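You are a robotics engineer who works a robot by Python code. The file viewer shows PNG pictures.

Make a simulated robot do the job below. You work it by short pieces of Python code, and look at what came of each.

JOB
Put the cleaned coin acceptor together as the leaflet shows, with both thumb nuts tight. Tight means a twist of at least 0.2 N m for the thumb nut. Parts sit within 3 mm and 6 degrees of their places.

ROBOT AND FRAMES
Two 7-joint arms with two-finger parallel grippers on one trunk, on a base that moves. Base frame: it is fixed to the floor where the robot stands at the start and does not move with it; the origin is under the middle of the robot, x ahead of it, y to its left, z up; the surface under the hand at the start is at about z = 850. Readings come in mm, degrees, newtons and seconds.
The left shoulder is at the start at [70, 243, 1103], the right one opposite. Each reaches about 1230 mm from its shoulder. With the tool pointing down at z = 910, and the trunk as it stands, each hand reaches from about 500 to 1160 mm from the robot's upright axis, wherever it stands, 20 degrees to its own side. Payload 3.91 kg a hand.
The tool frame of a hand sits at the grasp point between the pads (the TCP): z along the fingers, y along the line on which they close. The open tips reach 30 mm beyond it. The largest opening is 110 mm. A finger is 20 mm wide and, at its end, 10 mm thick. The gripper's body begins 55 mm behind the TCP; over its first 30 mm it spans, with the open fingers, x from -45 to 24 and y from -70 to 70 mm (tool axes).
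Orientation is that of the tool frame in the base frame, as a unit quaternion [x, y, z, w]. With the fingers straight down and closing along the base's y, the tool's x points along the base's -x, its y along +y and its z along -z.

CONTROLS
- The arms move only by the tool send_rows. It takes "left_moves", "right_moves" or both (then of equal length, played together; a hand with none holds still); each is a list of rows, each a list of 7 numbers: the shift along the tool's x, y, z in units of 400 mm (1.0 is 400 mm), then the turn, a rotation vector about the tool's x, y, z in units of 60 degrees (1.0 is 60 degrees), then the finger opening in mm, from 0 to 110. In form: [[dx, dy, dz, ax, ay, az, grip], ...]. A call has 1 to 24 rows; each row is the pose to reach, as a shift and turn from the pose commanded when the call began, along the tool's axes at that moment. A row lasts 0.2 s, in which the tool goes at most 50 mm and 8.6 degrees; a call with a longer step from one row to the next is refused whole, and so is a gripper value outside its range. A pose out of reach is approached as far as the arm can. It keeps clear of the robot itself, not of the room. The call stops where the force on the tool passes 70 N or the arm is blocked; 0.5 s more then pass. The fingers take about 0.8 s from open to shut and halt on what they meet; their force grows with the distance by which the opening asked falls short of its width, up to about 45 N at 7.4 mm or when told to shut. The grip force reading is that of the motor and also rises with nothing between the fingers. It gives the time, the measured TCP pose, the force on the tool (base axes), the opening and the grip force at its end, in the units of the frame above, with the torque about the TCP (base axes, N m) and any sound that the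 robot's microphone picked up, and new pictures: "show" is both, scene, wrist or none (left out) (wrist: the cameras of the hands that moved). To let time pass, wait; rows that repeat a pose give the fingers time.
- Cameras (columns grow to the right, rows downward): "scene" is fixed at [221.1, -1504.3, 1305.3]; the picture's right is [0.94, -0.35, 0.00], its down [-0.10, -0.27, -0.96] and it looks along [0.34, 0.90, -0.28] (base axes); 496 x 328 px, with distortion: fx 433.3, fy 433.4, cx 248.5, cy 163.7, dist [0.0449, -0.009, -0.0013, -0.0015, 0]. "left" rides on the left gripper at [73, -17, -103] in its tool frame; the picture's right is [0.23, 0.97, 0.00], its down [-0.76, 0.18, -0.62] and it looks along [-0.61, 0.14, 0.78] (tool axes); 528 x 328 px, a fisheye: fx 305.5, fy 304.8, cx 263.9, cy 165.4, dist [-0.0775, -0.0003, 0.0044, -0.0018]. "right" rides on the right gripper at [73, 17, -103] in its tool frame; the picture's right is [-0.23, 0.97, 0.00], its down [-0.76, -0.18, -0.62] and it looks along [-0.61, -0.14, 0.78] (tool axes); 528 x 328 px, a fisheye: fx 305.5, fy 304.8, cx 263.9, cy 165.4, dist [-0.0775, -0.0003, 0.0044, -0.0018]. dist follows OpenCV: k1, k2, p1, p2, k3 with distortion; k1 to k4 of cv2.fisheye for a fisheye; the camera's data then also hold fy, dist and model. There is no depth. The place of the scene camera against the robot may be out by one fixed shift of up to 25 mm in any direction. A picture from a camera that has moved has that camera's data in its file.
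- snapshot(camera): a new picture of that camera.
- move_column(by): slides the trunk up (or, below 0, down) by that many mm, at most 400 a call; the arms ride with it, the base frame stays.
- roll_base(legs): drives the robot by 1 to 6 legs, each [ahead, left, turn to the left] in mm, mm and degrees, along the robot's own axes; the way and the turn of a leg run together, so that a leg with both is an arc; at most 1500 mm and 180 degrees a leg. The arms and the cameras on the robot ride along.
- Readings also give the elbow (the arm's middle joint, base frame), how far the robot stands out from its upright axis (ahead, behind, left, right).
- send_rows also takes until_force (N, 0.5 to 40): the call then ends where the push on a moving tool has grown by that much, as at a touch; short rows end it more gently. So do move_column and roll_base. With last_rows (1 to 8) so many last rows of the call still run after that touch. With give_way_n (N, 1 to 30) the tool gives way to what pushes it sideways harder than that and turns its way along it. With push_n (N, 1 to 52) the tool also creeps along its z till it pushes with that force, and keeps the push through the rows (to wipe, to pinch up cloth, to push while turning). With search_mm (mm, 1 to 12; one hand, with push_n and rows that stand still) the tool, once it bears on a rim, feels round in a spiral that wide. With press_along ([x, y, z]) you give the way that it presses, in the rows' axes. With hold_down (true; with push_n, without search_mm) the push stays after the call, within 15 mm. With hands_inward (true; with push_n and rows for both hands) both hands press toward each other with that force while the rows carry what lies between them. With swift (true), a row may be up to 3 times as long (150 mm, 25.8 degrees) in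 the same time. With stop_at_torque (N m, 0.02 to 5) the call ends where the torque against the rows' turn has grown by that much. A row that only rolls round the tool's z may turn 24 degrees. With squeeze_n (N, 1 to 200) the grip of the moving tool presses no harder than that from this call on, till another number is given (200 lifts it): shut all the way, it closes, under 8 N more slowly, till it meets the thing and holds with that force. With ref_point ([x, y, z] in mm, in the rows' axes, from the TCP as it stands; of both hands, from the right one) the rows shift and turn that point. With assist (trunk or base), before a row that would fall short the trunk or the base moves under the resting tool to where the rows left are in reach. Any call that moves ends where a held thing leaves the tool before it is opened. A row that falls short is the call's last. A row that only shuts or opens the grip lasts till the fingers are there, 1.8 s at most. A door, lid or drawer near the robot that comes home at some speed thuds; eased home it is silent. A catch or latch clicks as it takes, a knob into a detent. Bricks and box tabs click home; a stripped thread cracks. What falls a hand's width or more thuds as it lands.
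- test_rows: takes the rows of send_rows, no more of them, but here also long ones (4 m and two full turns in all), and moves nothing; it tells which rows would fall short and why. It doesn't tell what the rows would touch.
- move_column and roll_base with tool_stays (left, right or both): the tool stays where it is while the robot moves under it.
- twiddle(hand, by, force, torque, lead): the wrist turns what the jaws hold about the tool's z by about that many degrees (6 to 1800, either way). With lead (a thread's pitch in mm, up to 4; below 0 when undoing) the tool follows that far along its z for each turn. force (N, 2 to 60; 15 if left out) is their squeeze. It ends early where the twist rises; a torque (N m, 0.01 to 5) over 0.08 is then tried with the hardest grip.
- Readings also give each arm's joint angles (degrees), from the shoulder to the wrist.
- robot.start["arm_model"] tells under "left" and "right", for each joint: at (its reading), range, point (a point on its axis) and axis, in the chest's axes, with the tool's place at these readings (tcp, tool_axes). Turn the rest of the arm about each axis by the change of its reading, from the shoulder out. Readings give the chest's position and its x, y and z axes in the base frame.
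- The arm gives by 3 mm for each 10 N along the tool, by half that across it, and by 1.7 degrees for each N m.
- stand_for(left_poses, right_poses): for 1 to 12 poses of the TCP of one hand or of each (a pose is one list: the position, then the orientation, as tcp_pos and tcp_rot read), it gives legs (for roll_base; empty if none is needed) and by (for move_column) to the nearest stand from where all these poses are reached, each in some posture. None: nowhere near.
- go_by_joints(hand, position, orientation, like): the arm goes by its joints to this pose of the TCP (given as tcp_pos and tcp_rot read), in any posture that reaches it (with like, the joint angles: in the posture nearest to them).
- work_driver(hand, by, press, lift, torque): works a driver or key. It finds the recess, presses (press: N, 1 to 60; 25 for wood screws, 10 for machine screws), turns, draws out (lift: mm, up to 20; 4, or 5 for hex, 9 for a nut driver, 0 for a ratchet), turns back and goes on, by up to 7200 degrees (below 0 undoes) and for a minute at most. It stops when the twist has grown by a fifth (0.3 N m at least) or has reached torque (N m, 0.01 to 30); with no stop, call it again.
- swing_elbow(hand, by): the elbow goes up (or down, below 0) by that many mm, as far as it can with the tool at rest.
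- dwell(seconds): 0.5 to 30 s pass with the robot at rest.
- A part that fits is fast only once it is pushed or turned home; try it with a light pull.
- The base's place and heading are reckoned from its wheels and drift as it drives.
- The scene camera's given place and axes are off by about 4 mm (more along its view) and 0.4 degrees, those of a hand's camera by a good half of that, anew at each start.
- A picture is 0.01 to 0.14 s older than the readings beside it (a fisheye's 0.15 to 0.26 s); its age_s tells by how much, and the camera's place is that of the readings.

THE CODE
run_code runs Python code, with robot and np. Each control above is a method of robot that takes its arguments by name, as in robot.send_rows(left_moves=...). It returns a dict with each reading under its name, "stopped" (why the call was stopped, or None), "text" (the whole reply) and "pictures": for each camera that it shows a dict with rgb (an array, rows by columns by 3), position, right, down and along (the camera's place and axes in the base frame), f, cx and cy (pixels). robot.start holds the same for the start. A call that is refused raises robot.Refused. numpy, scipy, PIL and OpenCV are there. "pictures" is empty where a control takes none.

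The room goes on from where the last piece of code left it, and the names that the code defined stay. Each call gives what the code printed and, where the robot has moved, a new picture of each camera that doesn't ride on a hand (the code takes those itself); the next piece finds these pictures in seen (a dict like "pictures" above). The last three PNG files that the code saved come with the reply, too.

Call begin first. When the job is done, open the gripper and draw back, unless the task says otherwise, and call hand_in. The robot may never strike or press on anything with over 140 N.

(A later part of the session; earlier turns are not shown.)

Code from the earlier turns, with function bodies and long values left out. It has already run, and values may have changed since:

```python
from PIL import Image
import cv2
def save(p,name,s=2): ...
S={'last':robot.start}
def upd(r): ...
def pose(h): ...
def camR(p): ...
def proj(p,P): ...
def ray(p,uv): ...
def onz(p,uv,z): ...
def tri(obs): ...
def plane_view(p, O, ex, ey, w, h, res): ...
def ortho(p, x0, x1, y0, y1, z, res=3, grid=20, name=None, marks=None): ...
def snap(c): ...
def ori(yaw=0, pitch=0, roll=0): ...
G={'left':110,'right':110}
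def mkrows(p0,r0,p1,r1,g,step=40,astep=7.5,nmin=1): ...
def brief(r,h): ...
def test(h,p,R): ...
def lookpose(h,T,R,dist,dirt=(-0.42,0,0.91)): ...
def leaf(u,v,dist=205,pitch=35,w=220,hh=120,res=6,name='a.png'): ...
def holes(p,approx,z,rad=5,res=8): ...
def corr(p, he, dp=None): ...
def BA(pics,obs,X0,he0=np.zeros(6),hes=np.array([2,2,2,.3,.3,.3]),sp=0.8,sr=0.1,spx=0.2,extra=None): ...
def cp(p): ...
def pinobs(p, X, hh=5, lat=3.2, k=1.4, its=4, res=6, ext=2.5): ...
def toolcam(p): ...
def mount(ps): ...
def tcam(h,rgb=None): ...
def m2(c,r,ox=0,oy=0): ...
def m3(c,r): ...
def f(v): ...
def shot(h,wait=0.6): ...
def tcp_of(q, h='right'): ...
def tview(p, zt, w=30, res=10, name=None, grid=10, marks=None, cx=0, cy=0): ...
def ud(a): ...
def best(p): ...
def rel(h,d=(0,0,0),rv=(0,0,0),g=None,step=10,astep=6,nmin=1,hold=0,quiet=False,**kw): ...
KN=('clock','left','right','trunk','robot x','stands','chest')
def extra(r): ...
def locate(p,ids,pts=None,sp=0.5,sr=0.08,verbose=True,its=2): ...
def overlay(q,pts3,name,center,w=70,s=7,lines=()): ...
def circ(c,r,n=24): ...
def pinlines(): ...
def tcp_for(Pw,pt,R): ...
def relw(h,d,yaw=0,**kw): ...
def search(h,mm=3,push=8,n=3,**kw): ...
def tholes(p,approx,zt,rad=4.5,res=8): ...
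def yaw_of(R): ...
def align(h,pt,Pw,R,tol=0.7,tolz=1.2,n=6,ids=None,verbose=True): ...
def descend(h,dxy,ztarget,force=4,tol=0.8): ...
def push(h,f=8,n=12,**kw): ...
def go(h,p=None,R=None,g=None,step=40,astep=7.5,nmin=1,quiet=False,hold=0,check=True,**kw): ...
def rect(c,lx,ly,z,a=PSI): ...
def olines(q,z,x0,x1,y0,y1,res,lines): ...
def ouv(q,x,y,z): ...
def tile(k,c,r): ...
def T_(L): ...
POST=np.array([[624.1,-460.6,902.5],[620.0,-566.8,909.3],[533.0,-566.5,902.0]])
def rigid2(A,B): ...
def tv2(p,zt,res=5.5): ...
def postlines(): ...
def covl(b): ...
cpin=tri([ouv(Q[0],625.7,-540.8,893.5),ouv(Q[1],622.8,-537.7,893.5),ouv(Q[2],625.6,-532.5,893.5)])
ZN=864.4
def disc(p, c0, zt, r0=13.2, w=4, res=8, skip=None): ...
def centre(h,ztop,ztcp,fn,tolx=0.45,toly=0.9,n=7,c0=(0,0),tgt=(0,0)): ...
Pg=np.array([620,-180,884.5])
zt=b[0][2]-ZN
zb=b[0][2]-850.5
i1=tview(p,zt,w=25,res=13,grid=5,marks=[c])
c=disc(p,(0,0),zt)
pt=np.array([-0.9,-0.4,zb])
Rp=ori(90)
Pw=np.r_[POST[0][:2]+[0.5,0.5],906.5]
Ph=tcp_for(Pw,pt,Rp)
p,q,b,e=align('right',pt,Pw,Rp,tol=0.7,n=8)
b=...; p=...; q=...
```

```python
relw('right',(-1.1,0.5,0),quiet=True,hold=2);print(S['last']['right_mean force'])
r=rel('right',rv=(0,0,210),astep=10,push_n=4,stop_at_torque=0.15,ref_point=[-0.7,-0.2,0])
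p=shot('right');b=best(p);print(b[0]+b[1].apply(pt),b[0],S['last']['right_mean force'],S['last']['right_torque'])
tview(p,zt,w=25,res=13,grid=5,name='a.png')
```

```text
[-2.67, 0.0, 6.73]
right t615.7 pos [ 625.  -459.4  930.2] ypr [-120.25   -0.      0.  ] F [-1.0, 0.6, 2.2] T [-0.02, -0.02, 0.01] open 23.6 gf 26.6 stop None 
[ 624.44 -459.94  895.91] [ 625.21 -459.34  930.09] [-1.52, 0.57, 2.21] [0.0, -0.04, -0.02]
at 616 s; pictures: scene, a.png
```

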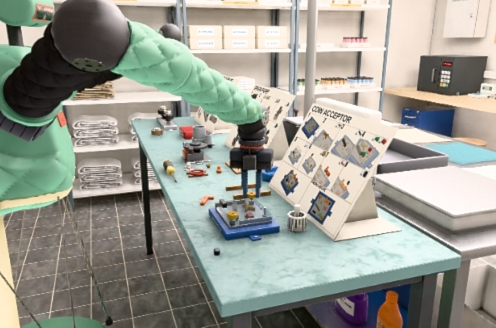

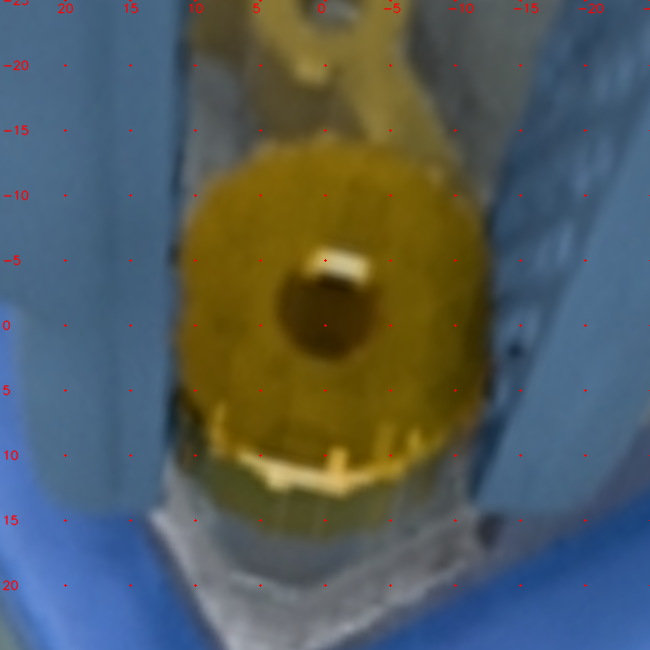

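```python
rel('right',g=34,hold=1,quiet=True)
rel('right',(-0.7,-0.2,0.3),quiet=True)
p=shot('right');b=best(p);print(b[0])
r=upd(robot.twiddle(hand='right',by=720,force=15,lead=0.8));brief(r,'right');extra(r)
p=shot('right');q=cp(p);b=best(p);print(b[0],S['last']['right_mean force'],S['last']['right_torque'])
if not r['stopped']:
    r=upd(robot.twiddle(hand='right',by=900,force=15,lead=0.8,torque=0.3));brief(r,'right');extra(r)
    p=shot('right');q=cp(p);b=best(p);print(b[0],S['last']['right_mean force'],S['last']['right_torque'])
overlay(q,[],'a.png',np.r_[POST[0][:2],900],w=70,s=6,lines=[circ(np.r_[POST[0][:2],907.2],13.2),circ(np.r_[POST[0][:2],907.2],3.8)])
```

```text
[ 625.29 -460.28  928.19]
right t665.6 pos [ 623.5 -459.8  925.1] ypr [-120.77   -0.16   -0.04] F [-0.4, 0.1, -1.0] T [-0.02, -0.02, 0.03] open 37.9 gf 0.0 stop None 
   | fingers rolled: 720.0 / strokes: 5
[ 624.13 -460.27  925.27] [0.16, 0.39, -0.08] [0.02, -0.02, -0.02]
right t751.8 pos [ 623.2 -461.   922.9] ypr [-75.62  -0.46   0.22] F [-0.2, -0.8, 0.2] T [0.03, 0.0, -0.01] open 86.2 gf 0.1 stop the twist at the wrist rose to the torque asked for 
   | fingers rolled: 711.0 / strokes: 7 / stopped: the twist at the wrist rose to the torque asked for
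[ 624.28 -460.78  923.44] [-0.08, 0.24, -0.04] [-0.01, 0.01, 0.01]
at 752 s; pictures: scene, a.png
```

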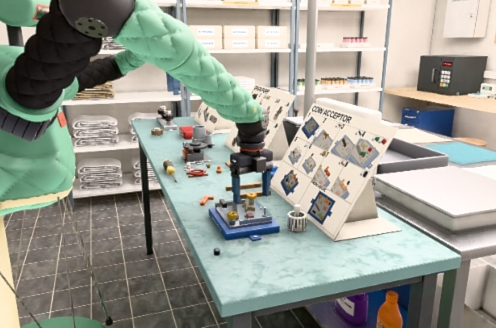

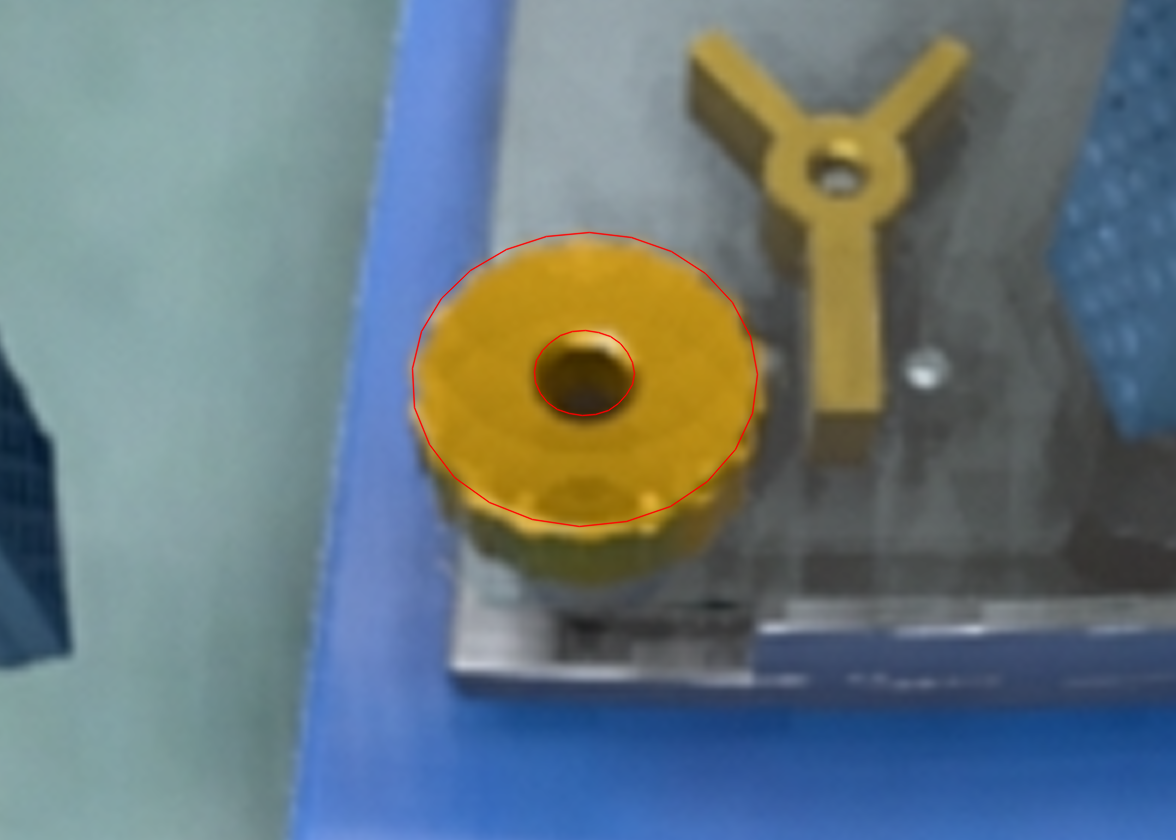

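```python
rel('right',(0,0,-4.5),step=2,g=60,quiet=True)
rel('right',g=34,hold=1,quiet=True)
p,q,b,e=align('right',np.zeros(3),np.r_[624.2,-460.4,927.7],ori(-75.6),tol=0.7,n=4)
rel('right',g=0,squeeze_n=45,hold=3)
def tq(n=5):
    T=[];F=[]
    for i in range(n):
        r=upd(robot.dwell(seconds=0.5));T.append(r['right_torque']);F.append(r['right_mean force'])
    return np.mean(T,0),np.mean(F,0)
def twist_test(limit=0.26,n=10,d=0.3):
    p0=shot('right');T,F=tq();print('start yaw %.2f'%yaw_of(best(p0)[1]),T,F)
    for k in range(n):
        rel('right',rv=(0,0,d),nmin=2,quiet=True)
        T,F=tq(4);p=shot('right');print('cmd %.1f yaw %.2f'%((k+1)*d,yaw_of(best(p)[1])),'T',np.round(T,3).tolist(),'F',F,S['last']['text'].count('sound'))
        if abs(T[2])>limit: break
    return p0,p
pa,pb=twist_test()
```

```text
err [-0.7   0.18  0.61] rot [-0.86 -0.09  0.02]
err [ 1.08 -0.16 -0.18] rot [ 0.21 -0.05 -0.03]
err [-0.31 -0.16 -0.29] rot [ 0.15 -0.04 -0.  ]
right t758.6 pos [ 625.  -460.5  928. ] ypr [-75.62   0.14  -0.18] F [-1.7, -0.1, 0.7] T [0.0, 0.03, 0.02] open 23.1 gf 45.2 stop None 
start yaw -75.58 [-0.01  0.05  0.01] [-1.74 -0.37  0.14]
cmd 0.3 yaw -75.57 T [0.068, -0.012, 0.005] F [0.3  2.91 1.57] 0
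cmd 0.6 yaw -75.96 T [-0.035, -0.01, 0.112] F [-3.17 -3.04  3.  ] 0
cmd 0.9 yaw -75.96 T [-0.052, 0.008, 0.075] F [-1.68 -0.38  2.18] 0
cmd 1.2 yaw -76.19 T [-0.005, -0.045, 0.115] F [-1.55 -0.02  2.26] 0
cmd 1.5 yaw -76.55 T [-0.038, -0.03, 0.118] F [-2.92 -3.11  2.81] 0
cmd 1.8 yaw -76.90 T [-0.028, -0.02, 0.105] F [ 2.33 -1.46  2.19] 0
cmd 2.1 yaw -77.24 T [-0.042, -0.028, 0.115] F [-0.91 -0.08  2.14] 0
cmd 2.4 yaw -77.52 T [-0.012, -0.042, 0.12] F [-1.61  0.4  -0.01] 0
cmd 2.7 yaw -77.90 T [-0.022, -0.035, 0.118] F [-2.9  -2.22  0.06] 0
cmd 3.0 yaw -78.21 T [0.058, 0.202, 0.095] F [-0.27  0.35  0.08] 0
at 793 s; pictures: scene
```

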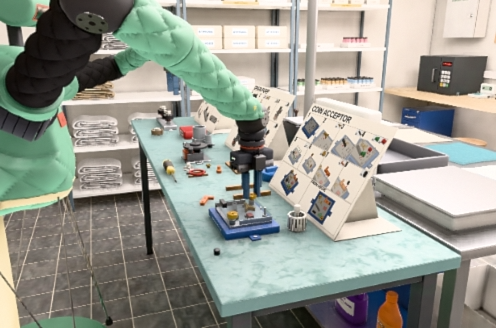

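```python
def creep(limit=0.28,n=15,d=3,nm=4):
    for k in range(n):
        r=rel('right',rv=(0,0,d),nmin=nm,quiet=True,stop_at_torque=0.3);extra(r)
        T,F=tq(3);print('yaw %.2f'%yaw_of(pose('right')[1]),'z',pose('right')[0][2],'T',np.round(T,3).tolist(),'F',F)
        if abs(T[2])>limit or r['stopped']: break
creep()
```

```text
right t795.3 pos [ 624.8 -460.6  928. ] ypr [-80.92  -0.07   0.09] F [-2.1, -0.8, -0.1] T [0.02, -0.09, -0.02] open 23.1 gf 45.3 stop stopped in row 4 (right hand): the torque grew by the amount asked; the commanded pose is now the measured one 
yaw -80.92 z 928.0 T [-0.027, -0.073, -0.03] F [-1.8   0.23  0.  ]
at 797 s; pictures: scene
```

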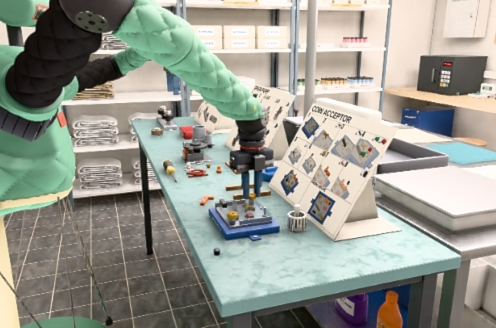

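```python
pc=shot('right')
for k in range(4):
    r=rel('right',rv=(0,0,0.5),nmin=1,quiet=True);L=[r['right_torque'][2]]
    for i in range(6): L.append(upd(robot.dwell(seconds=0.5))['right_torque'][2])
    p=shot('right');print('yaw %.2f'%yaw_of(best(p)[1]),L,S['last']['right_joint angles'][6])
    if max(L)>0.3: break
Image.fromarray(np.hstack([tview(x,20.5,w=20,res=12,grid=5) for x in (pa,pb,p)])).save('a.png')
```

```text
yaw -81.16 [0.16, 0.12, 0.16, 0.07, 0.12, 0.08, 0.08] 118.0
yaw -81.44 [0.26, 0.14, 0.14, 0.11, 0.09, 0.08, 0.12] 118.3
yaw -81.74 [0.25, 0.11, 0.11, 0.11, 0.08, 0.12, 0.11] 118.6
yaw -82.56 [0.29, 0.18, 0.11, 0.08, 0.11, 0.1, 0.11] 119.4
at 814 s; pictures: scene, a.png
```

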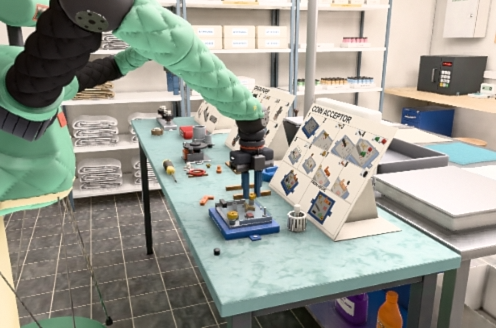

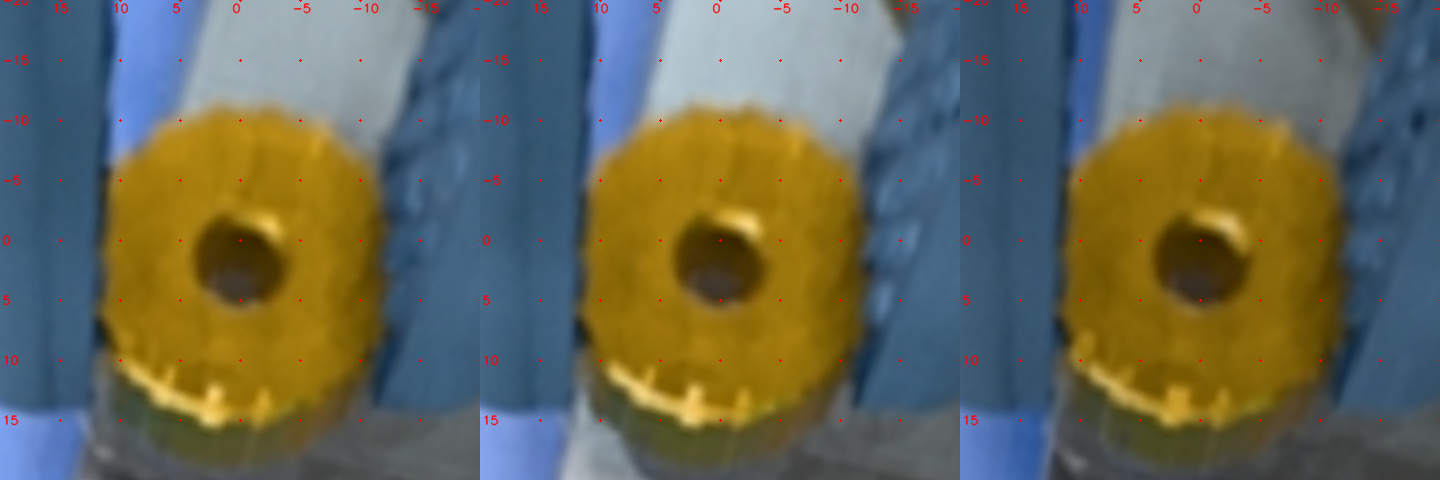

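```python
def polar(p,c,zt,r0=9,r1=16,ra=4,rr=14):
    t=tcam('right',p['rgb']);a,r=np.meshgrid(np.radians(np.arange(360*ra)/ra-90),r0+np.arange(int((r1-r0)*rr))/rr)
    P=np.c_[(c[0]+r*np.cos(a)).ravel(),(c[1]+r*np.sin(a)).ravel(),np.full(a.size,zt)]
    uv=proj(t,P).reshape(a.shape+(2,)).astype(np.float32);im=cv2.remap(p['rgb'],uv[...,0],uv[...,1],cv2.INTER_CUBIC)
    for d in range(0,360,10): im[:8,d*ra]=(255,0,0)
    return im
ps=[pa,pb,pc,p]
print([round(yaw_of(best(x)[1]),2) for x in ps])
Image.fromarray(np.vstack([polar(x,(1.3,0),20.5) for x in ps])).save('a.png')
Image.fromarray(np.vstack([np.hstack([cv2.resize(x['rgb'][88:172,245:335],None,fx=8,fy=8,interpolation=cv2.INTER_CUBIC) for x in pr]) for pr in (ps[:2],ps[2:])])).save('b.png')
```

```text
[np.float64(-75.58), np.float64(-78.21), np.float64(-80.79), np.float64(-82.56)]
at 814 s; pictures: a.png, b.png
```

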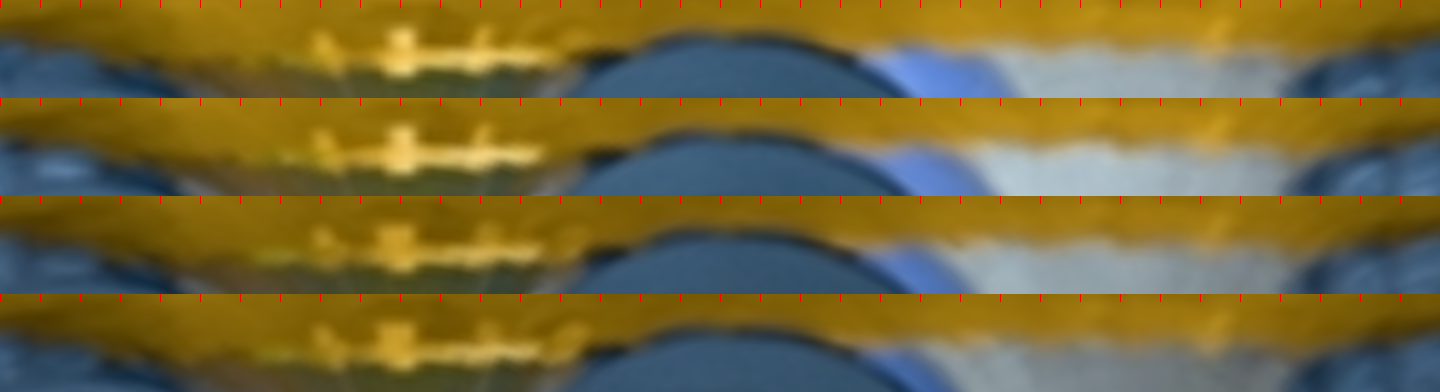

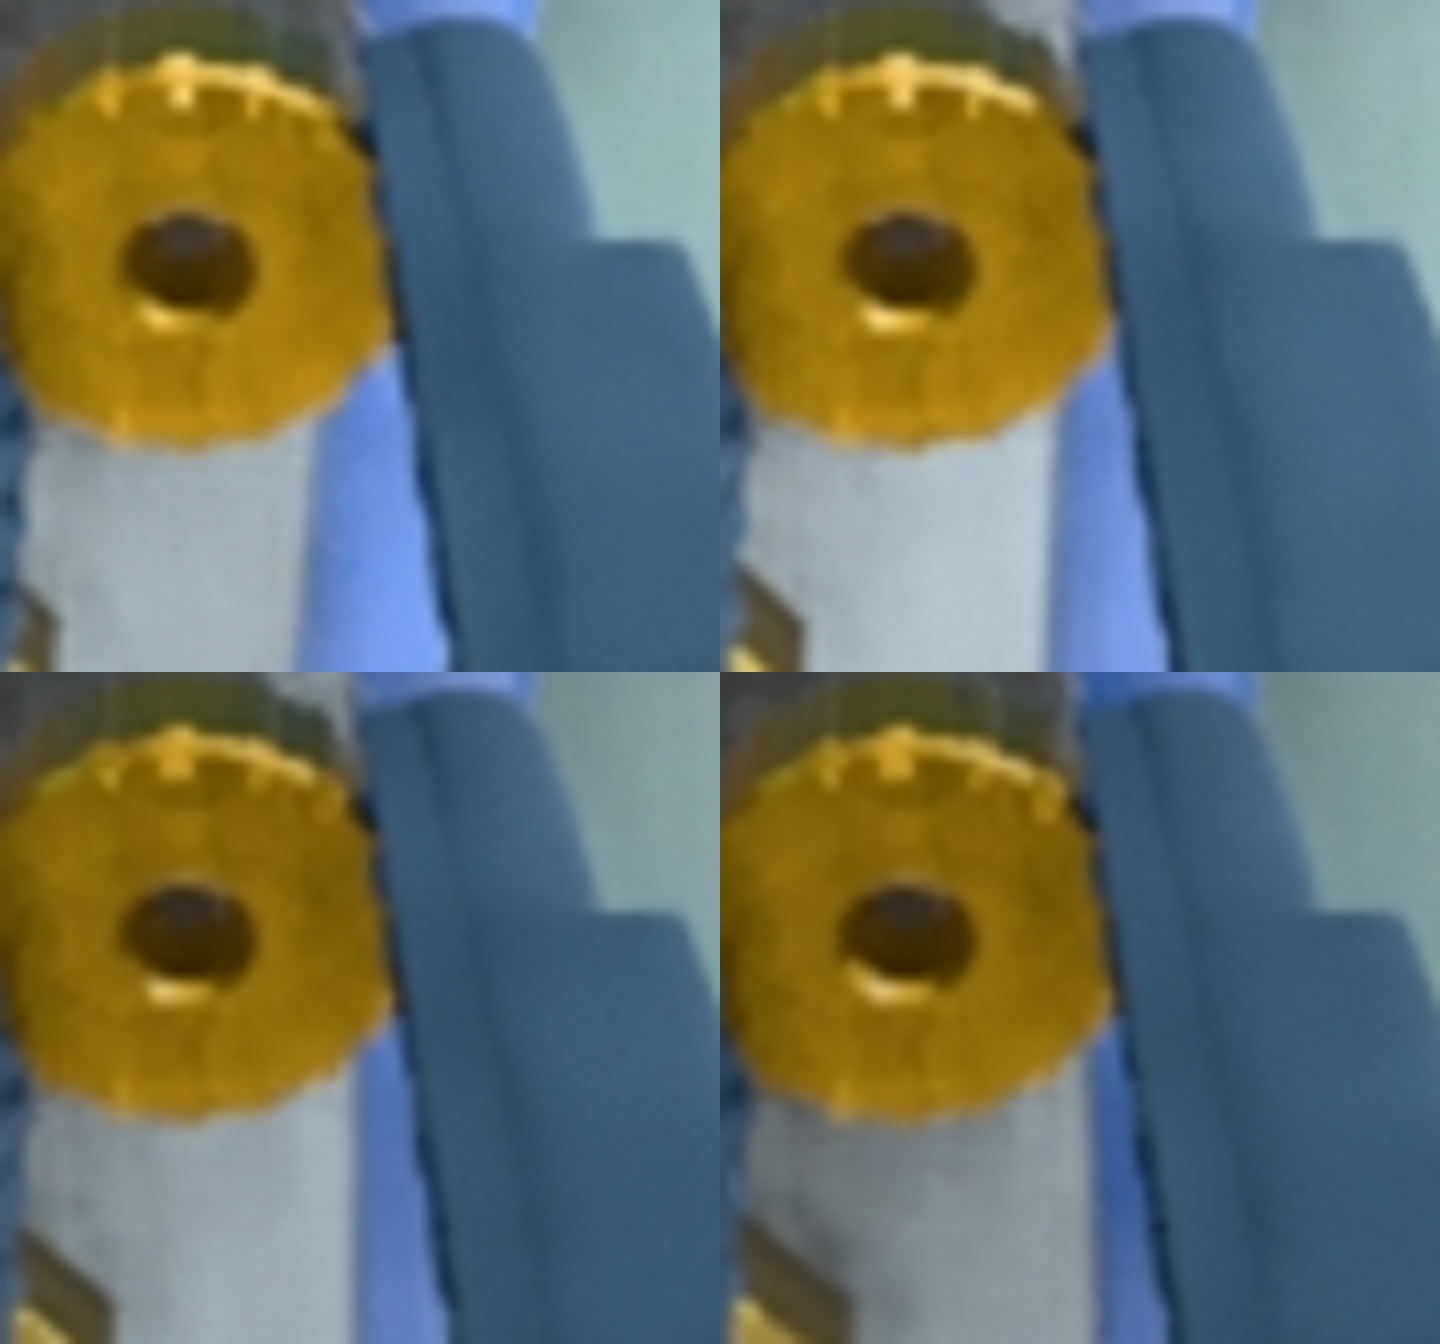

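```python
print(tq(6))
for k in range(2):
    r=rel('right',nmin=24,quiet=True);print(r['right_torque'],tq(6))
for d in (-15,15):
    r=rel('left',(0,0,d),nmin=24,quiet=True);print(r['right_torque'],tq(6))
```

```text
(array([-0.02, -0.01,  0.11]), array([ 2.62, -1.28,  1.88]))
[-0.02, -0.04, 0.09] (array([-0.04, -0.04,  0.1 ]), array([ 2.32, -1.32,  1.95]))
[-0.02, -0.07, 0.08] (array([-0.03, -0.04,  0.1 ]), array([ 2.45, -1.15,  1.77]))
[-0.04, -0.03, 0.09] (array([-0.03, -0.06,  0.1 ]), array([ 2.86, -1.23,  1.98]))
[-0.06, -0.03, 0.1] (array([-0.02, -0.04,  0.1 ]), array([ 2.89, -1.28,  1.9 ]))
at 849 s; pictures: scene
```

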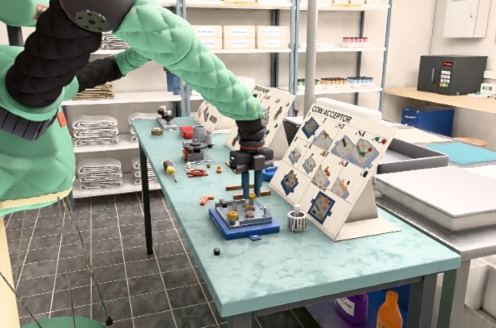

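```python
rel('right',rv=(0,0,-0.15),quiet=True)
rel('right',g=36,hold=1,quiet=True)
rel('right',(0,0,-45),step=8,quiet=True)
go('right',[534,-565.7,972],ori(-30),quiet=True)
go('right',[534,-565.7,945],ori(-30),quiet=True,step=10)
p,q,b,e=align('right',np.zeros(3),[533.8,-565.8,942],ori(-30),tol=1.0,n=3)
rel('right',(0,0,13),step=2,until_force=4,quiet=True)
p,q,b,e=align('right',np.zeros(3),[533.8,-565.8,928],ori(-30),tol=0.7,n=5)
rel('right',g=0,squeeze_n=45,hold=3)
pa=shot('right');print(tq(4))
def steps(n=4,d=0.5,stop=0.33):
    for k in range(n):
        r=rel('right',rv=(0,0,d),nmin=1,quiet=True);L=[r['right_torque'][2]];extra(r)
        for i in range(7): L.append(upd(robot.dwell(seconds=0.5))['right_torque'][2])
        p=shot('right');print('yaw %.2f'%yaw_of(best(p)[1]),L,'floor %.3f'%np.mean(L[3:]),S['last']['right_mean force'])
        if np.mean(L[3:])>0.24 or max(L)>stop+0.1: break
    return p
pb=steps(4,0.4)
```

```text
err [-1.67  1.41 -4.28] rot [-0.08  0.05  0.44]
err [-0.14  0.1   0.53] rot [-0.16 -0.02 -0.08]
err [ 0.64 -0.7  -0.65] rot [-0.08 -0.03 -0.14]
err [-1.36 -0.43  0.34] rot [-0.1  -0.09 -0.04]
err [1.4  1.16 0.13] rot [ 0.01 -0.06 -0.07]
err [ 0.67 -1.22  0.93] rot [-0.1  -0.06 -0.04]
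err [ 0.56 -0.01 -0.11] rot [-0.14 -0.06 -0.04]
right t864.0 pos [ 533.6 -566.6  928.9] ypr [-30.02  -0.14   0.08] F [-1.2, 0.7, 0.2] T [0.02, 0.04, 0.01] open 24.5 gf 45.2 stop None 
(array([ 0.01,  0.01, -0.01]), array([-1.07, -0.02, -0.1 ]))
yaw -30.24 [0.01, -0.01, -0.04, -0.04, 0.15, 0.1, 0.13, 0.12] floor 0.092 [2.18, -0.13, 0.1]
yaw -30.39 [0.07, 0.09, 0.07, 0.06, 0.01, -0.03, 0.03, 0.03] floor 0.020 [-2.23, 2.16, 0.15]
yaw -30.80 [0.14, 0.11, 0.11, 0.16, 0.1, 0.11, 0.1, 0.06] floor 0.106 [-2.33, 1.22, 0.08]
yaw -31.13 [0.18, 0.08, 0.06, 0.02, 0.06, 0.05, 0.03, 0.06] floor 0.044 [-5.17, 2.97, -0.17]
at 885 s; pictures: scene
```

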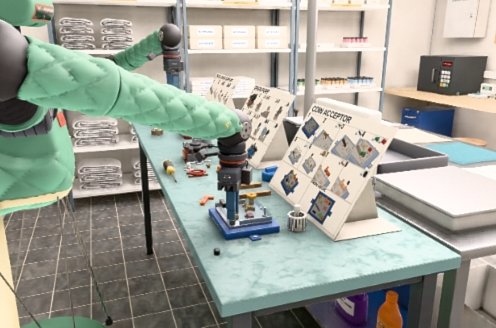

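```python
def rd(r,n=4):
    L=[r['right_torque'][2]]
    for i in range(n): L.append(upd(robot.dwell(seconds=0.5))['right_torque'][2])
    print('yaw %.1f'%yaw_of(pose('right')[1]),L,'F',S['last']['right_mean force'],'open',S['last']['right_opening'],'|',(r['stopped'] or '')[:60]);return L
def turn(d,n,**kw):
    rows=[[0,0,0,0,0,d*k/n/60,G['right']] for k in range(1,n+1)]
    r=upd(robot.send_rows(right_moves=rows,**kw));L=[l for l in r['text'].split('\n') if not l.startswith(KN) and l!=r['stopped']]
    if L: print('  |',L)
    return r
for k in range(10):
    r=turn(-4,2);L=rd(r,3)
```

```text
yaw -27.9 [-0.36, -0.14, -0.06, -0.09] F [-2.04, 2.06, -0.02] open 24.3 | 
yaw -23.7 [-0.28, -0.18, -0.08, -0.03] F [-2.54, 2.53, -0.33] open 24.3 | 
yaw -19.8 [-0.26, -0.1, -0.03, -0.05] F [-2.36, 2.24, 0.04] open 24.3 | 
yaw -15.7 [-0.28, -0.11, -0.07, -0.02] F [-3.05, 2.76, 0.04] open 24.3 | 
yaw -11.6 [-0.28, -0.11, -0.05, -0.07] F [-3.78, 2.95, -0.16] open 24.3 | 
yaw -7.7 [-0.28, -0.12, -0.09, -0.06] F [1.76, 0.21, 0.28] open 24.3 | 
yaw -3.4 [-0.26, -0.09, -0.01, 0.0] F [-2.53, 1.3, 0.39] open 24.3 | 
yaw 0.1 [-0.24, -0.07, -0.05, -0.07] F [-2.39, 2.66, 0.07] open 24.3 | 
yaw 4.4 [-0.25, -0.07, -0.03, -0.03] F [-2.32, 2.26, -0.08] open 24.3 | 
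yaw 8.5 [-0.26, -0.09, -0.03, -0.03] F [-1.92, 2.34, -3.06] open 24.3 |
at 906 s; pictures: scene
```

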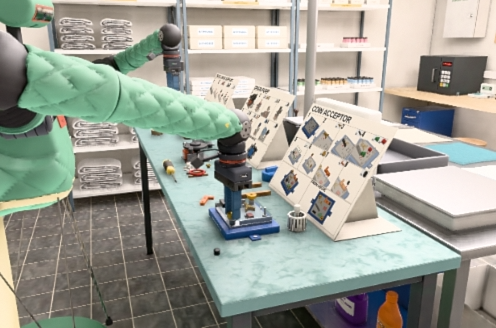

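```python
rel('right',g=34,hold=1,quiet=True)
rd(turn(4,2),1);rd(turn(-4,2),1);rd(turn(4,2),1);rd(turn(-4,2),1)
rel('right',g=0,squeeze_n=45,hold=3,quiet=True)
pz=shot('right')
for k in range(10):
    r=turn(-10,5);L=rd(r,2)
    if abs(L[0])<0.07: break
pz2=shot('right')
Image.fromarray(np.vstack([polar(x,(1.3,0),20.5) for x in (pa,pb,pz,pz2)])).save('a.png')
```

```text
yaw 4.5 [0.01, 0.02] F [0.17, 0.14, 0.09] open 33.7 | 
yaw 8.4 [0.01, 0.01] F [-0.46, 0.2, 0.28] open 33.7 | 
yaw 4.2 [0.02, 0.0] F [0.23, -0.34, 0.15] open 33.7 | 
yaw 8.5 [0.0, -0.01] F [0.29, -0.08, -0.05] open 33.7 | 
yaw 18.3 [-0.25, -0.06, -0.04] F [2.38, 3.99, -0.23] open 24.7 | 
yaw 28.4 [-0.23, -0.09, -0.04] F [3.18, 3.91, -0.01] open 24.7 | 
yaw 38.4 [-0.2, -0.08, -0.07] F [-1.14, 5.29, -0.13] open 24.7 | 
yaw 48.4 [-0.15, -0.13, -0.04] F [-1.19, 4.61, -0.15] open 24.7 | 
yaw 58.2 [-0.14, -0.06, -0.04] F [-1.16, 4.75, 2.48] open 24.7 | 
yaw 68.1 [-0.15, -0.05, -0.07] F [-3.38, 5.08, 0.13] open 24.7 | 
yaw 78.2 [-0.12, -0.08, -0.09] F [0.74, 4.48, 0.03] open 24.7 | 
yaw 88.5 [-0.11, -0.05, -0.05] F [-6.25, 8.58, 0.26] open 24.7 | 
yaw 98.4 [-0.11, -0.08, -0.02] F [-3.26, 5.64, 0.25] open 24.7 | 
yaw 108.6 [-0.08, -0.05, -0.04] F [-8.01, 6.28, 2.71] open 24.7 |
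at 938 s; pictures: scene, a.png
```

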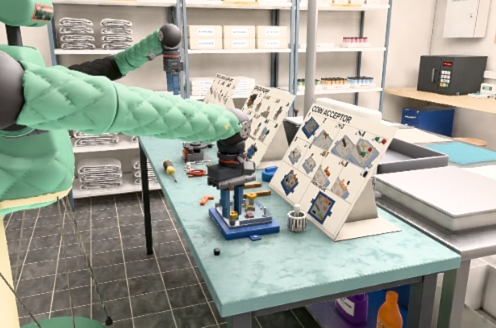

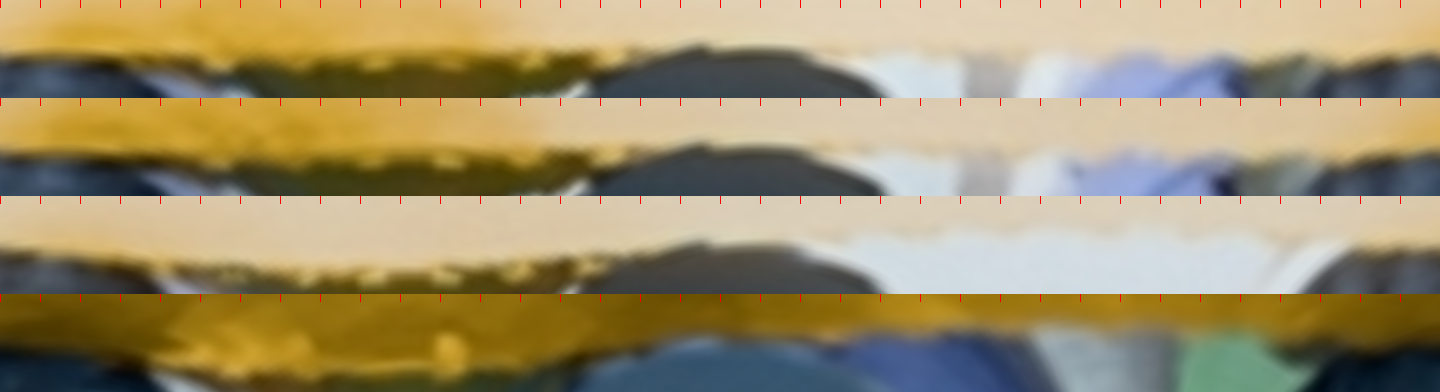

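```python
def regrip(xy,z=928,n=5):
    rel('right',g=35,hold=1,quiet=True)
    align('right',np.zeros(3),[*xy,z],ori(yaw_of(pose('right')[1])),tol=0.6,n=n,verbose=False)
    rel('right',g=0,squeeze_n=45,hold=3,quiet=True);print('regrip',pose('right')[0],S['last']['right_mean force'])
regrip([533.8,-565.8])
out=[]
for k in range(7):
    r=turn(12,6);out.append((round(yaw_of(pose('right')[1]),1),r['right_torque'][2]))
print(out,S['last']['right_force'])
regrip([533.8,-565.8])
out=[]
for k in range(10):
    r=turn(8,4);out.append((round(yaw_of(pose('right')[1]),1),r['right_torque'][2]))
    if len(out)>1 and out[-1][1]+out[-2][1]>0.68: break
print(out,S['last']['right_force'])
```

```text
regrip [ 533.3 -564.4  927. ] [0.32, 0.01, 0.49]
[(np.float64(96.6), 0.13), (np.float64(84.4), 0.03), (np.float64(72.8), 0.18), (np.float64(60.1), 0.0), (np.float64(48.8), 0.22), (np.float64(36.4), 0.17), (np.float64(24.8), 0.22)] [5.1, -2.8, -0.3]
regrip [ 533.2 -565.8  927.7] [-1.66, 0.92, -0.02]
[(np.float64(16.6), 0.26), (np.float64(8.8), 0.2), (np.float64(0.8), 0.29), (np.float64(-7.0), 0.29), (np.float64(-14.9), 0.32), (np.float64(-23.4), 0.31), (np.float64(-31.1), 0.36), (np.float64(-38.8), 0.35)] [3.1, -0.4, 0.1]
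at 969 s; pictures: scene
```

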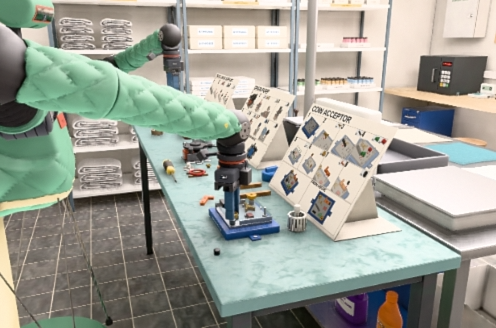

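```python
upd(robot.dwell(seconds=1))
rel('right',g=36,hold=1,quiet=True)
rel('right',(0,0,-45),step=8,quiet=True)
go('right',[624.2,-460.4,972],ori(-20),quiet=True)
go('right',[624.2,-460.4,945],ori(-20),quiet=True,step=10)
align('right',np.zeros(3),[624.2,-460.4,942],ori(-20),tol=1.0,n=3,verbose=False)
rel('right',(0,0,13),step=2,until_force=4,quiet=True)
regrip([624.2,-460.4])
out=[]
for k in range(14):
    r=turn(6,3);out.append((round(float(yaw_of(pose('right')[1])),1),r['right_torque'][2]))
    if len(out)>1 and out[-1][1]+out[-2][1]>0.66: break
print(out,S['last']['right_force'],pose('right')[0])
```

```text
regrip [ 625.6 -460.2  927.5] [-0.22, -1.25, 0.36]
[(-25.8, 0.06), (-31.9, -0.13), (-37.2, 0.24), (-42.9, 0.38), (-48.9, 0.4)] [-2.7, -4.4, 0.4] [ 625.1 -460.3  927.3]
at 988 s; pictures: scene
```

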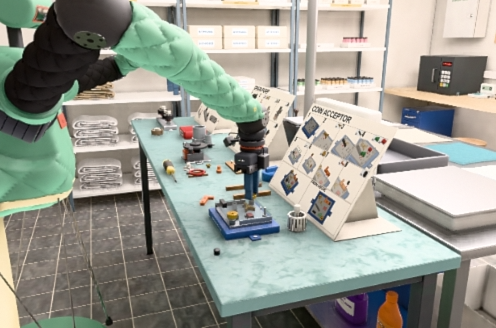

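```python
upd(robot.dwell(seconds=1))
rel('right',g=36,hold=1,quiet=True)
rel('right',(0,0,-50),step=8,quiet=True)
v6=[]
for yaw,pitch in [(-60,8),(0,-12),(70,12)]:
    R=ori(yaw,pitch);P=lookpose('right',[605,-545,895],R,205,(-0.45,-0.03,0.89));P[2]=max(P[2],975);go('right',P,R,g=110,quiet=True);v6.append(shot('right'))
Image.fromarray(np.hstack([ortho(cp(p),595,650,-585,-525,899.7,8,5,marks=[cpin[0],POST[1]]) for p in v6])).save('a.png')
go('right',[560,-400,990],ori(0),quiet=True)
lv=[]
for yaw,pitch in [(0,-12),(-60,12),(50,15)]:
    R=ori(yaw,pitch);P=lookpose('right',[530,-325,860],R,200,(-0.45,-0.03,0.89));P[2]=max(P[2],960);go('right',P,R,g=110,quiet=True);lv.append(shot('right'))
ims=[ortho(cp(p),490,575,-370,-285,860.8,8,10) for p in lv]
Image.fromarray(np.vstack([np.hstack(ims[:2]),np.hstack([ims[2],ims[2]*0])])).save('b.png')
```

```text
at 1014 s; pictures: scene, a.png, b.png
```

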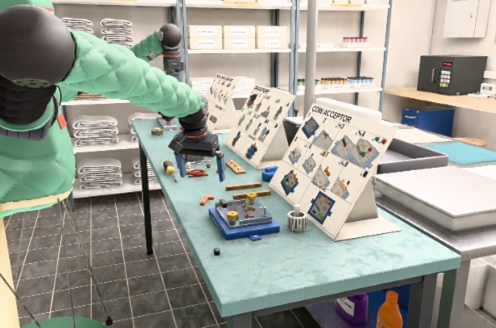

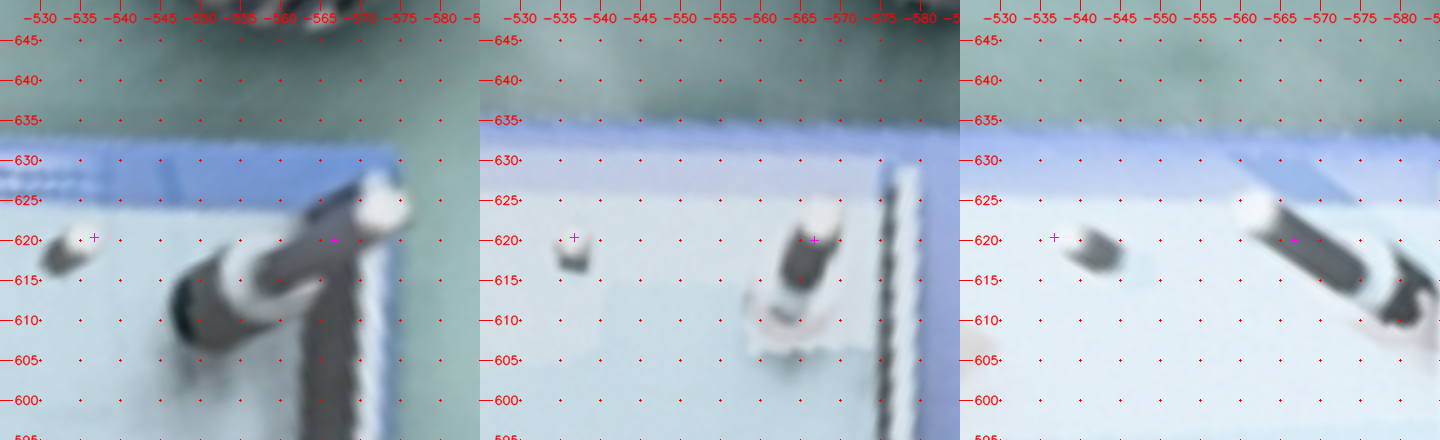

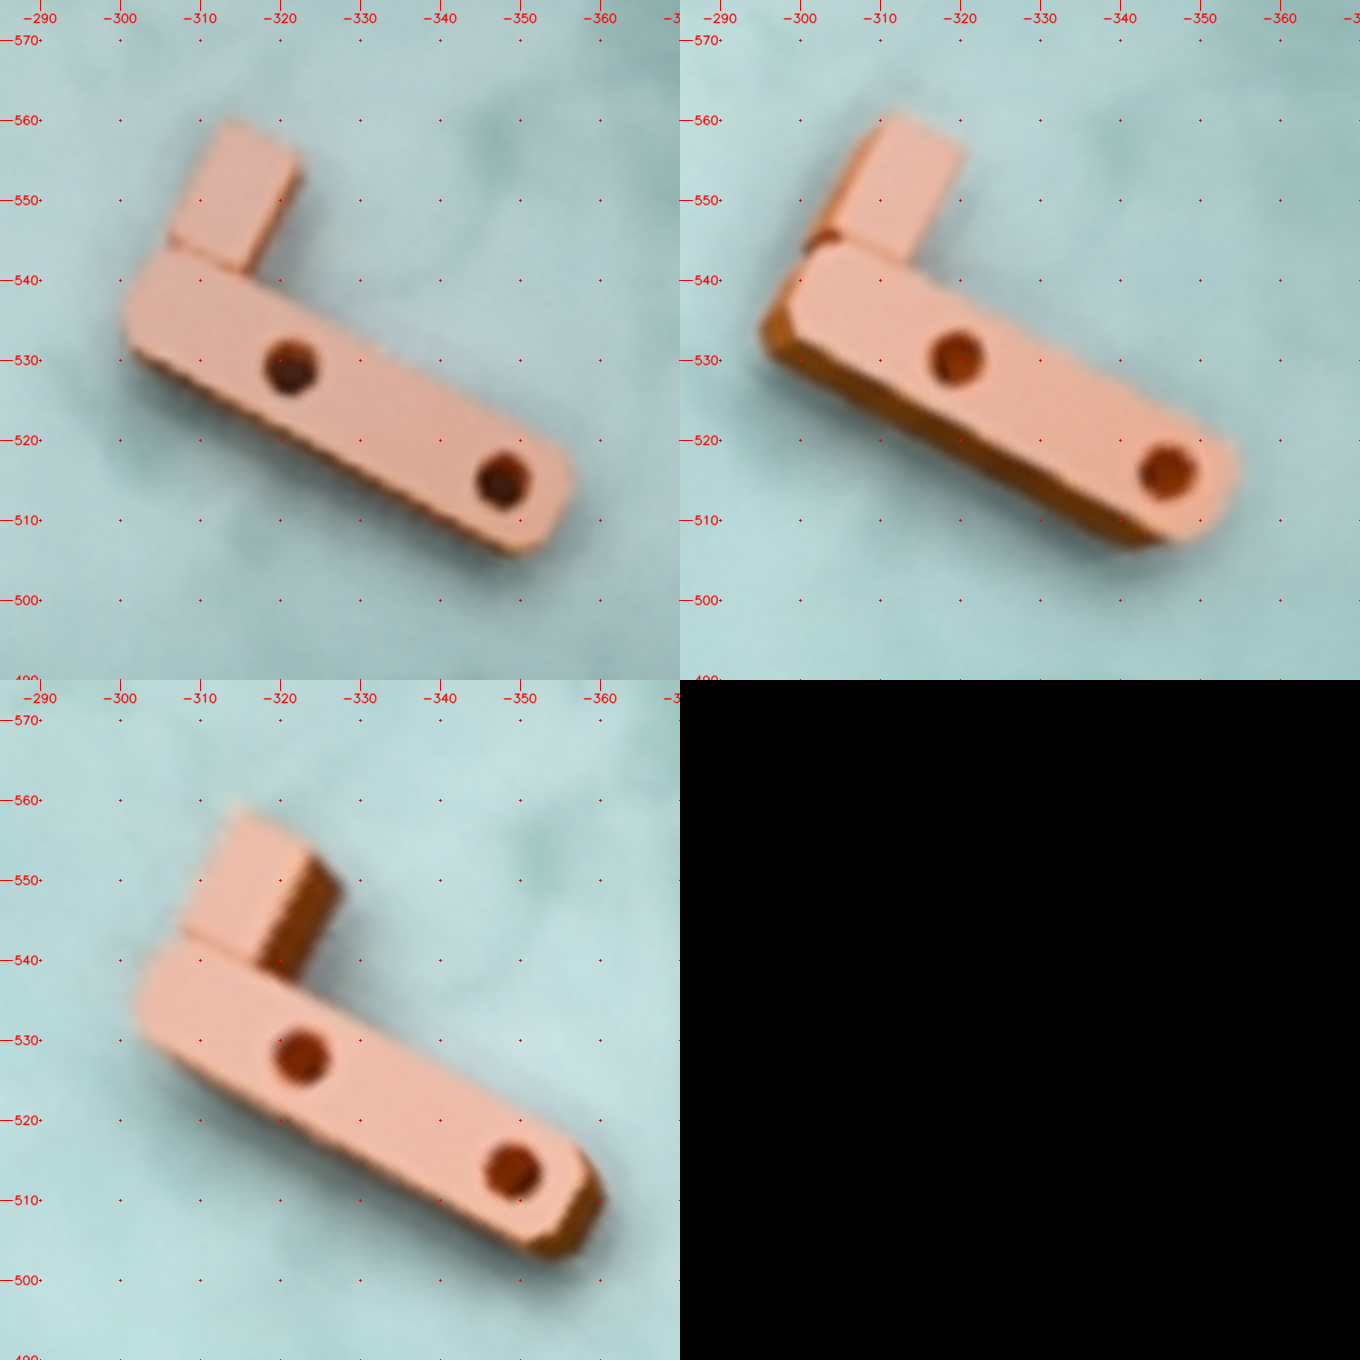

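```python
Q=[cp(p) for p in v6]
LP=tri([ouv(Q[0],620.3,-535.6,899.7),ouv(Q[1],620.3,-536.6,899.7),ouv(Q[2],620.2,-538.6,899.7)]);LB=tri([ouv(Q[0],624,-573,899.7),ouv(Q[1],623.3,-567.7,899.7),ouv(Q[2],623.5,-562.2,899.7)])
print(LP,LB,np.linalg.norm((LP[0]-LB[0])[:2]))
Q=[cp(p) for p in lv];H=[]
for ap in [(529,-321.3),(515,-347.8)]:
    o=[]
    for q in Q:
        qq=dict(q);qq['rgb']=np.repeat(q['rgb'][...,1:2],3,2).copy();a=holes(qq,[ap],858.5,5.5)[0];o.append(ouv(q,*a,858.5))
    H.append(tri(o));print(H[-1])
LA_,LB_=H[0][0],H[1][0];print(np.linalg.norm(LA_-LB_))
angL=np.degrees(np.arctan2(*(LB_-LA_)[1::-1]));angLp=np.degrees(np.arctan2(*(LB[0]-LP[0])[1::-1]));print(angL,angLp)
ZL=(LA_[2]+LB_[2])/2
Pg=np.r_[(LA_+LB_)[:2]/2,882];Rg=ori(angL)
go('right',[540,-340,965],ori(-30),quiet=True)
test('right',Pg+[0,0,60],Rg)
```

```text
(array([ 621.14, -536.72,  897.43]), [0.2, 0.26, 0.12]) (array([ 620.55, -566.88,  907.3 ]), [0.29, 0.36, 0.29]) 30.169224758807253
(array([ 530.05, -321.08,  857.66]), [0.74, 1.54, 0.89])
(array([ 515.71, -347.96,  857.41]), [0.58, 1.43, 1.1])
30.46616986598085
-118.06948682283155 -91.12155690386487
every row is in reach
at 1017 s; pictures: scene
```

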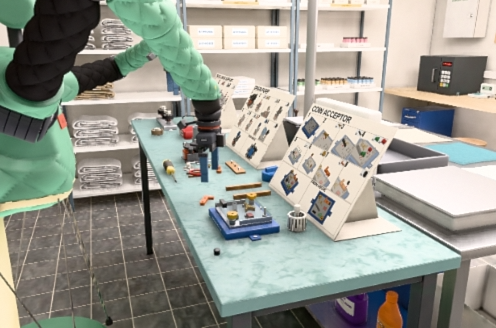

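```python
ZL=858.3
def gholes(p,approx,zt,rad=5.2):
    t=tcam(p['hand'],p['rgb']);t['rgb']=np.repeat(p['rgb'][...,1:2],3,2).copy();return holes(t,approx,zt,rad,8)
Rg=ori(angL+180)
go('right',Pg+[0,0,60],Rg,g=30,quiet=True)
go('right',Pg+[0,0,14],Rg,step=15,quiet=True)
p=shot('right');b=best(p);zt=b[0][2]-ZL;hh=gholes(p,[(15,0),(-15,0)],zt);print(b[0],zt,hh,np.linalg.norm(hh[0]-hh[1]))
i0=tview(p,zt,w=42,res=8.5,grid=5,marks=hh)
p,b=descend('right',hh.mean(0),881.6,tol=0.7)
zt=b[0][2]-ZL;hh=gholes(p,[(15,0),(-15,0)],zt);print(zt,hh,np.linalg.norm(hh[0]-hh[1]))
Image.fromarray(np.hstack([i0,tview(p,zt,w=42,res=8.5,grid=5,marks=hh)])).save('a.png')
```

```text
[ 524.46 -334.89  896.58] 38.28121923058609 [[ 15.98   1.95]
 [-14.74   1.8 ]] 30.71743769998849
at [ 521.82 -334.94  881.96]
23.65576230352201 [[ 14.57  -0.73]
 [-16.55  -0.95]] 31.118572299420983
at 1026 s; pictures: scene, a.png
```

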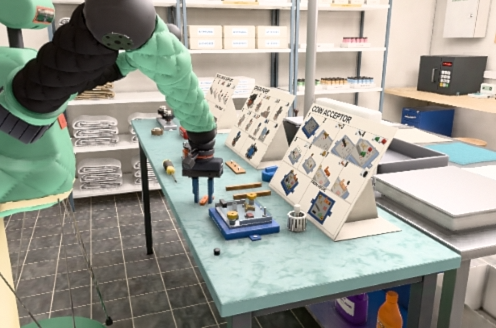

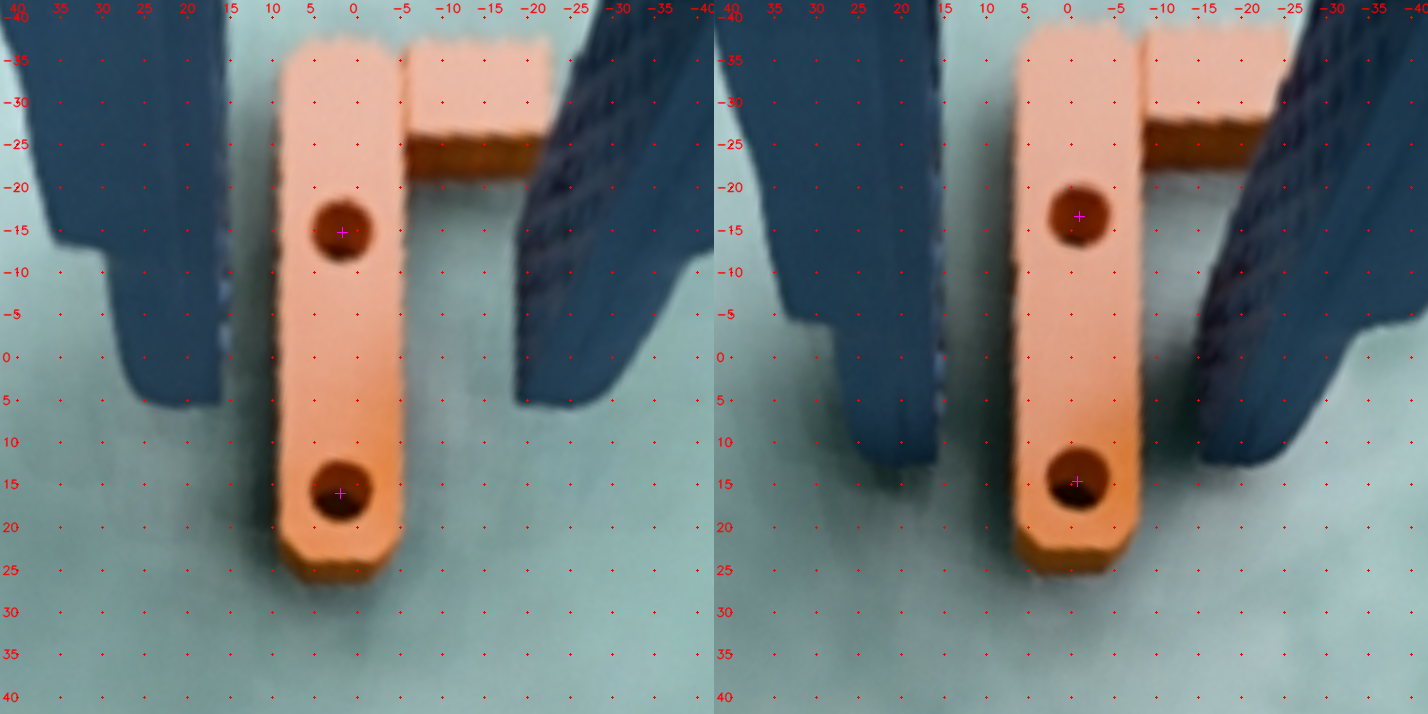

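```python
rel('right',(-0.6,-0.8,0.3),g=24,quiet=True)
rel('right',g=0,squeeze_n=35,hold=2)
p=shot('right');b=best(p);zt=b[0][2]-858.5;zb=zt+8;hh=gholes(p,[(15,0),(-15,0)],zt,4.6);print(b[0],zt,hh)
i1=tview(p,zt,w=42,res=8.5,grid=5,marks=hh)
rel('right',(0,0,-60),step=12,quiet=True)
p=shot('right')
Image.fromarray(np.hstack([i1,tview(p,zt,w=42,res=8.5,grid=5,marks=hh)])).save('a.png')
```

```text
right t1027.8 pos [ 522.  -334.6  880.3] ypr [61.85 -0.22 -0.14] F [0.2, -0.2, 1.2] T [0.05, 0.0, 0.01] open 12.6 gf 31.4 stop None 
[ 522.42 -334.86  880.51] 22.014726493353464 [[ 15.94  -0.21]
 [-15.32  -0.42]]
at 1030 s; pictures: scene, a.png
```

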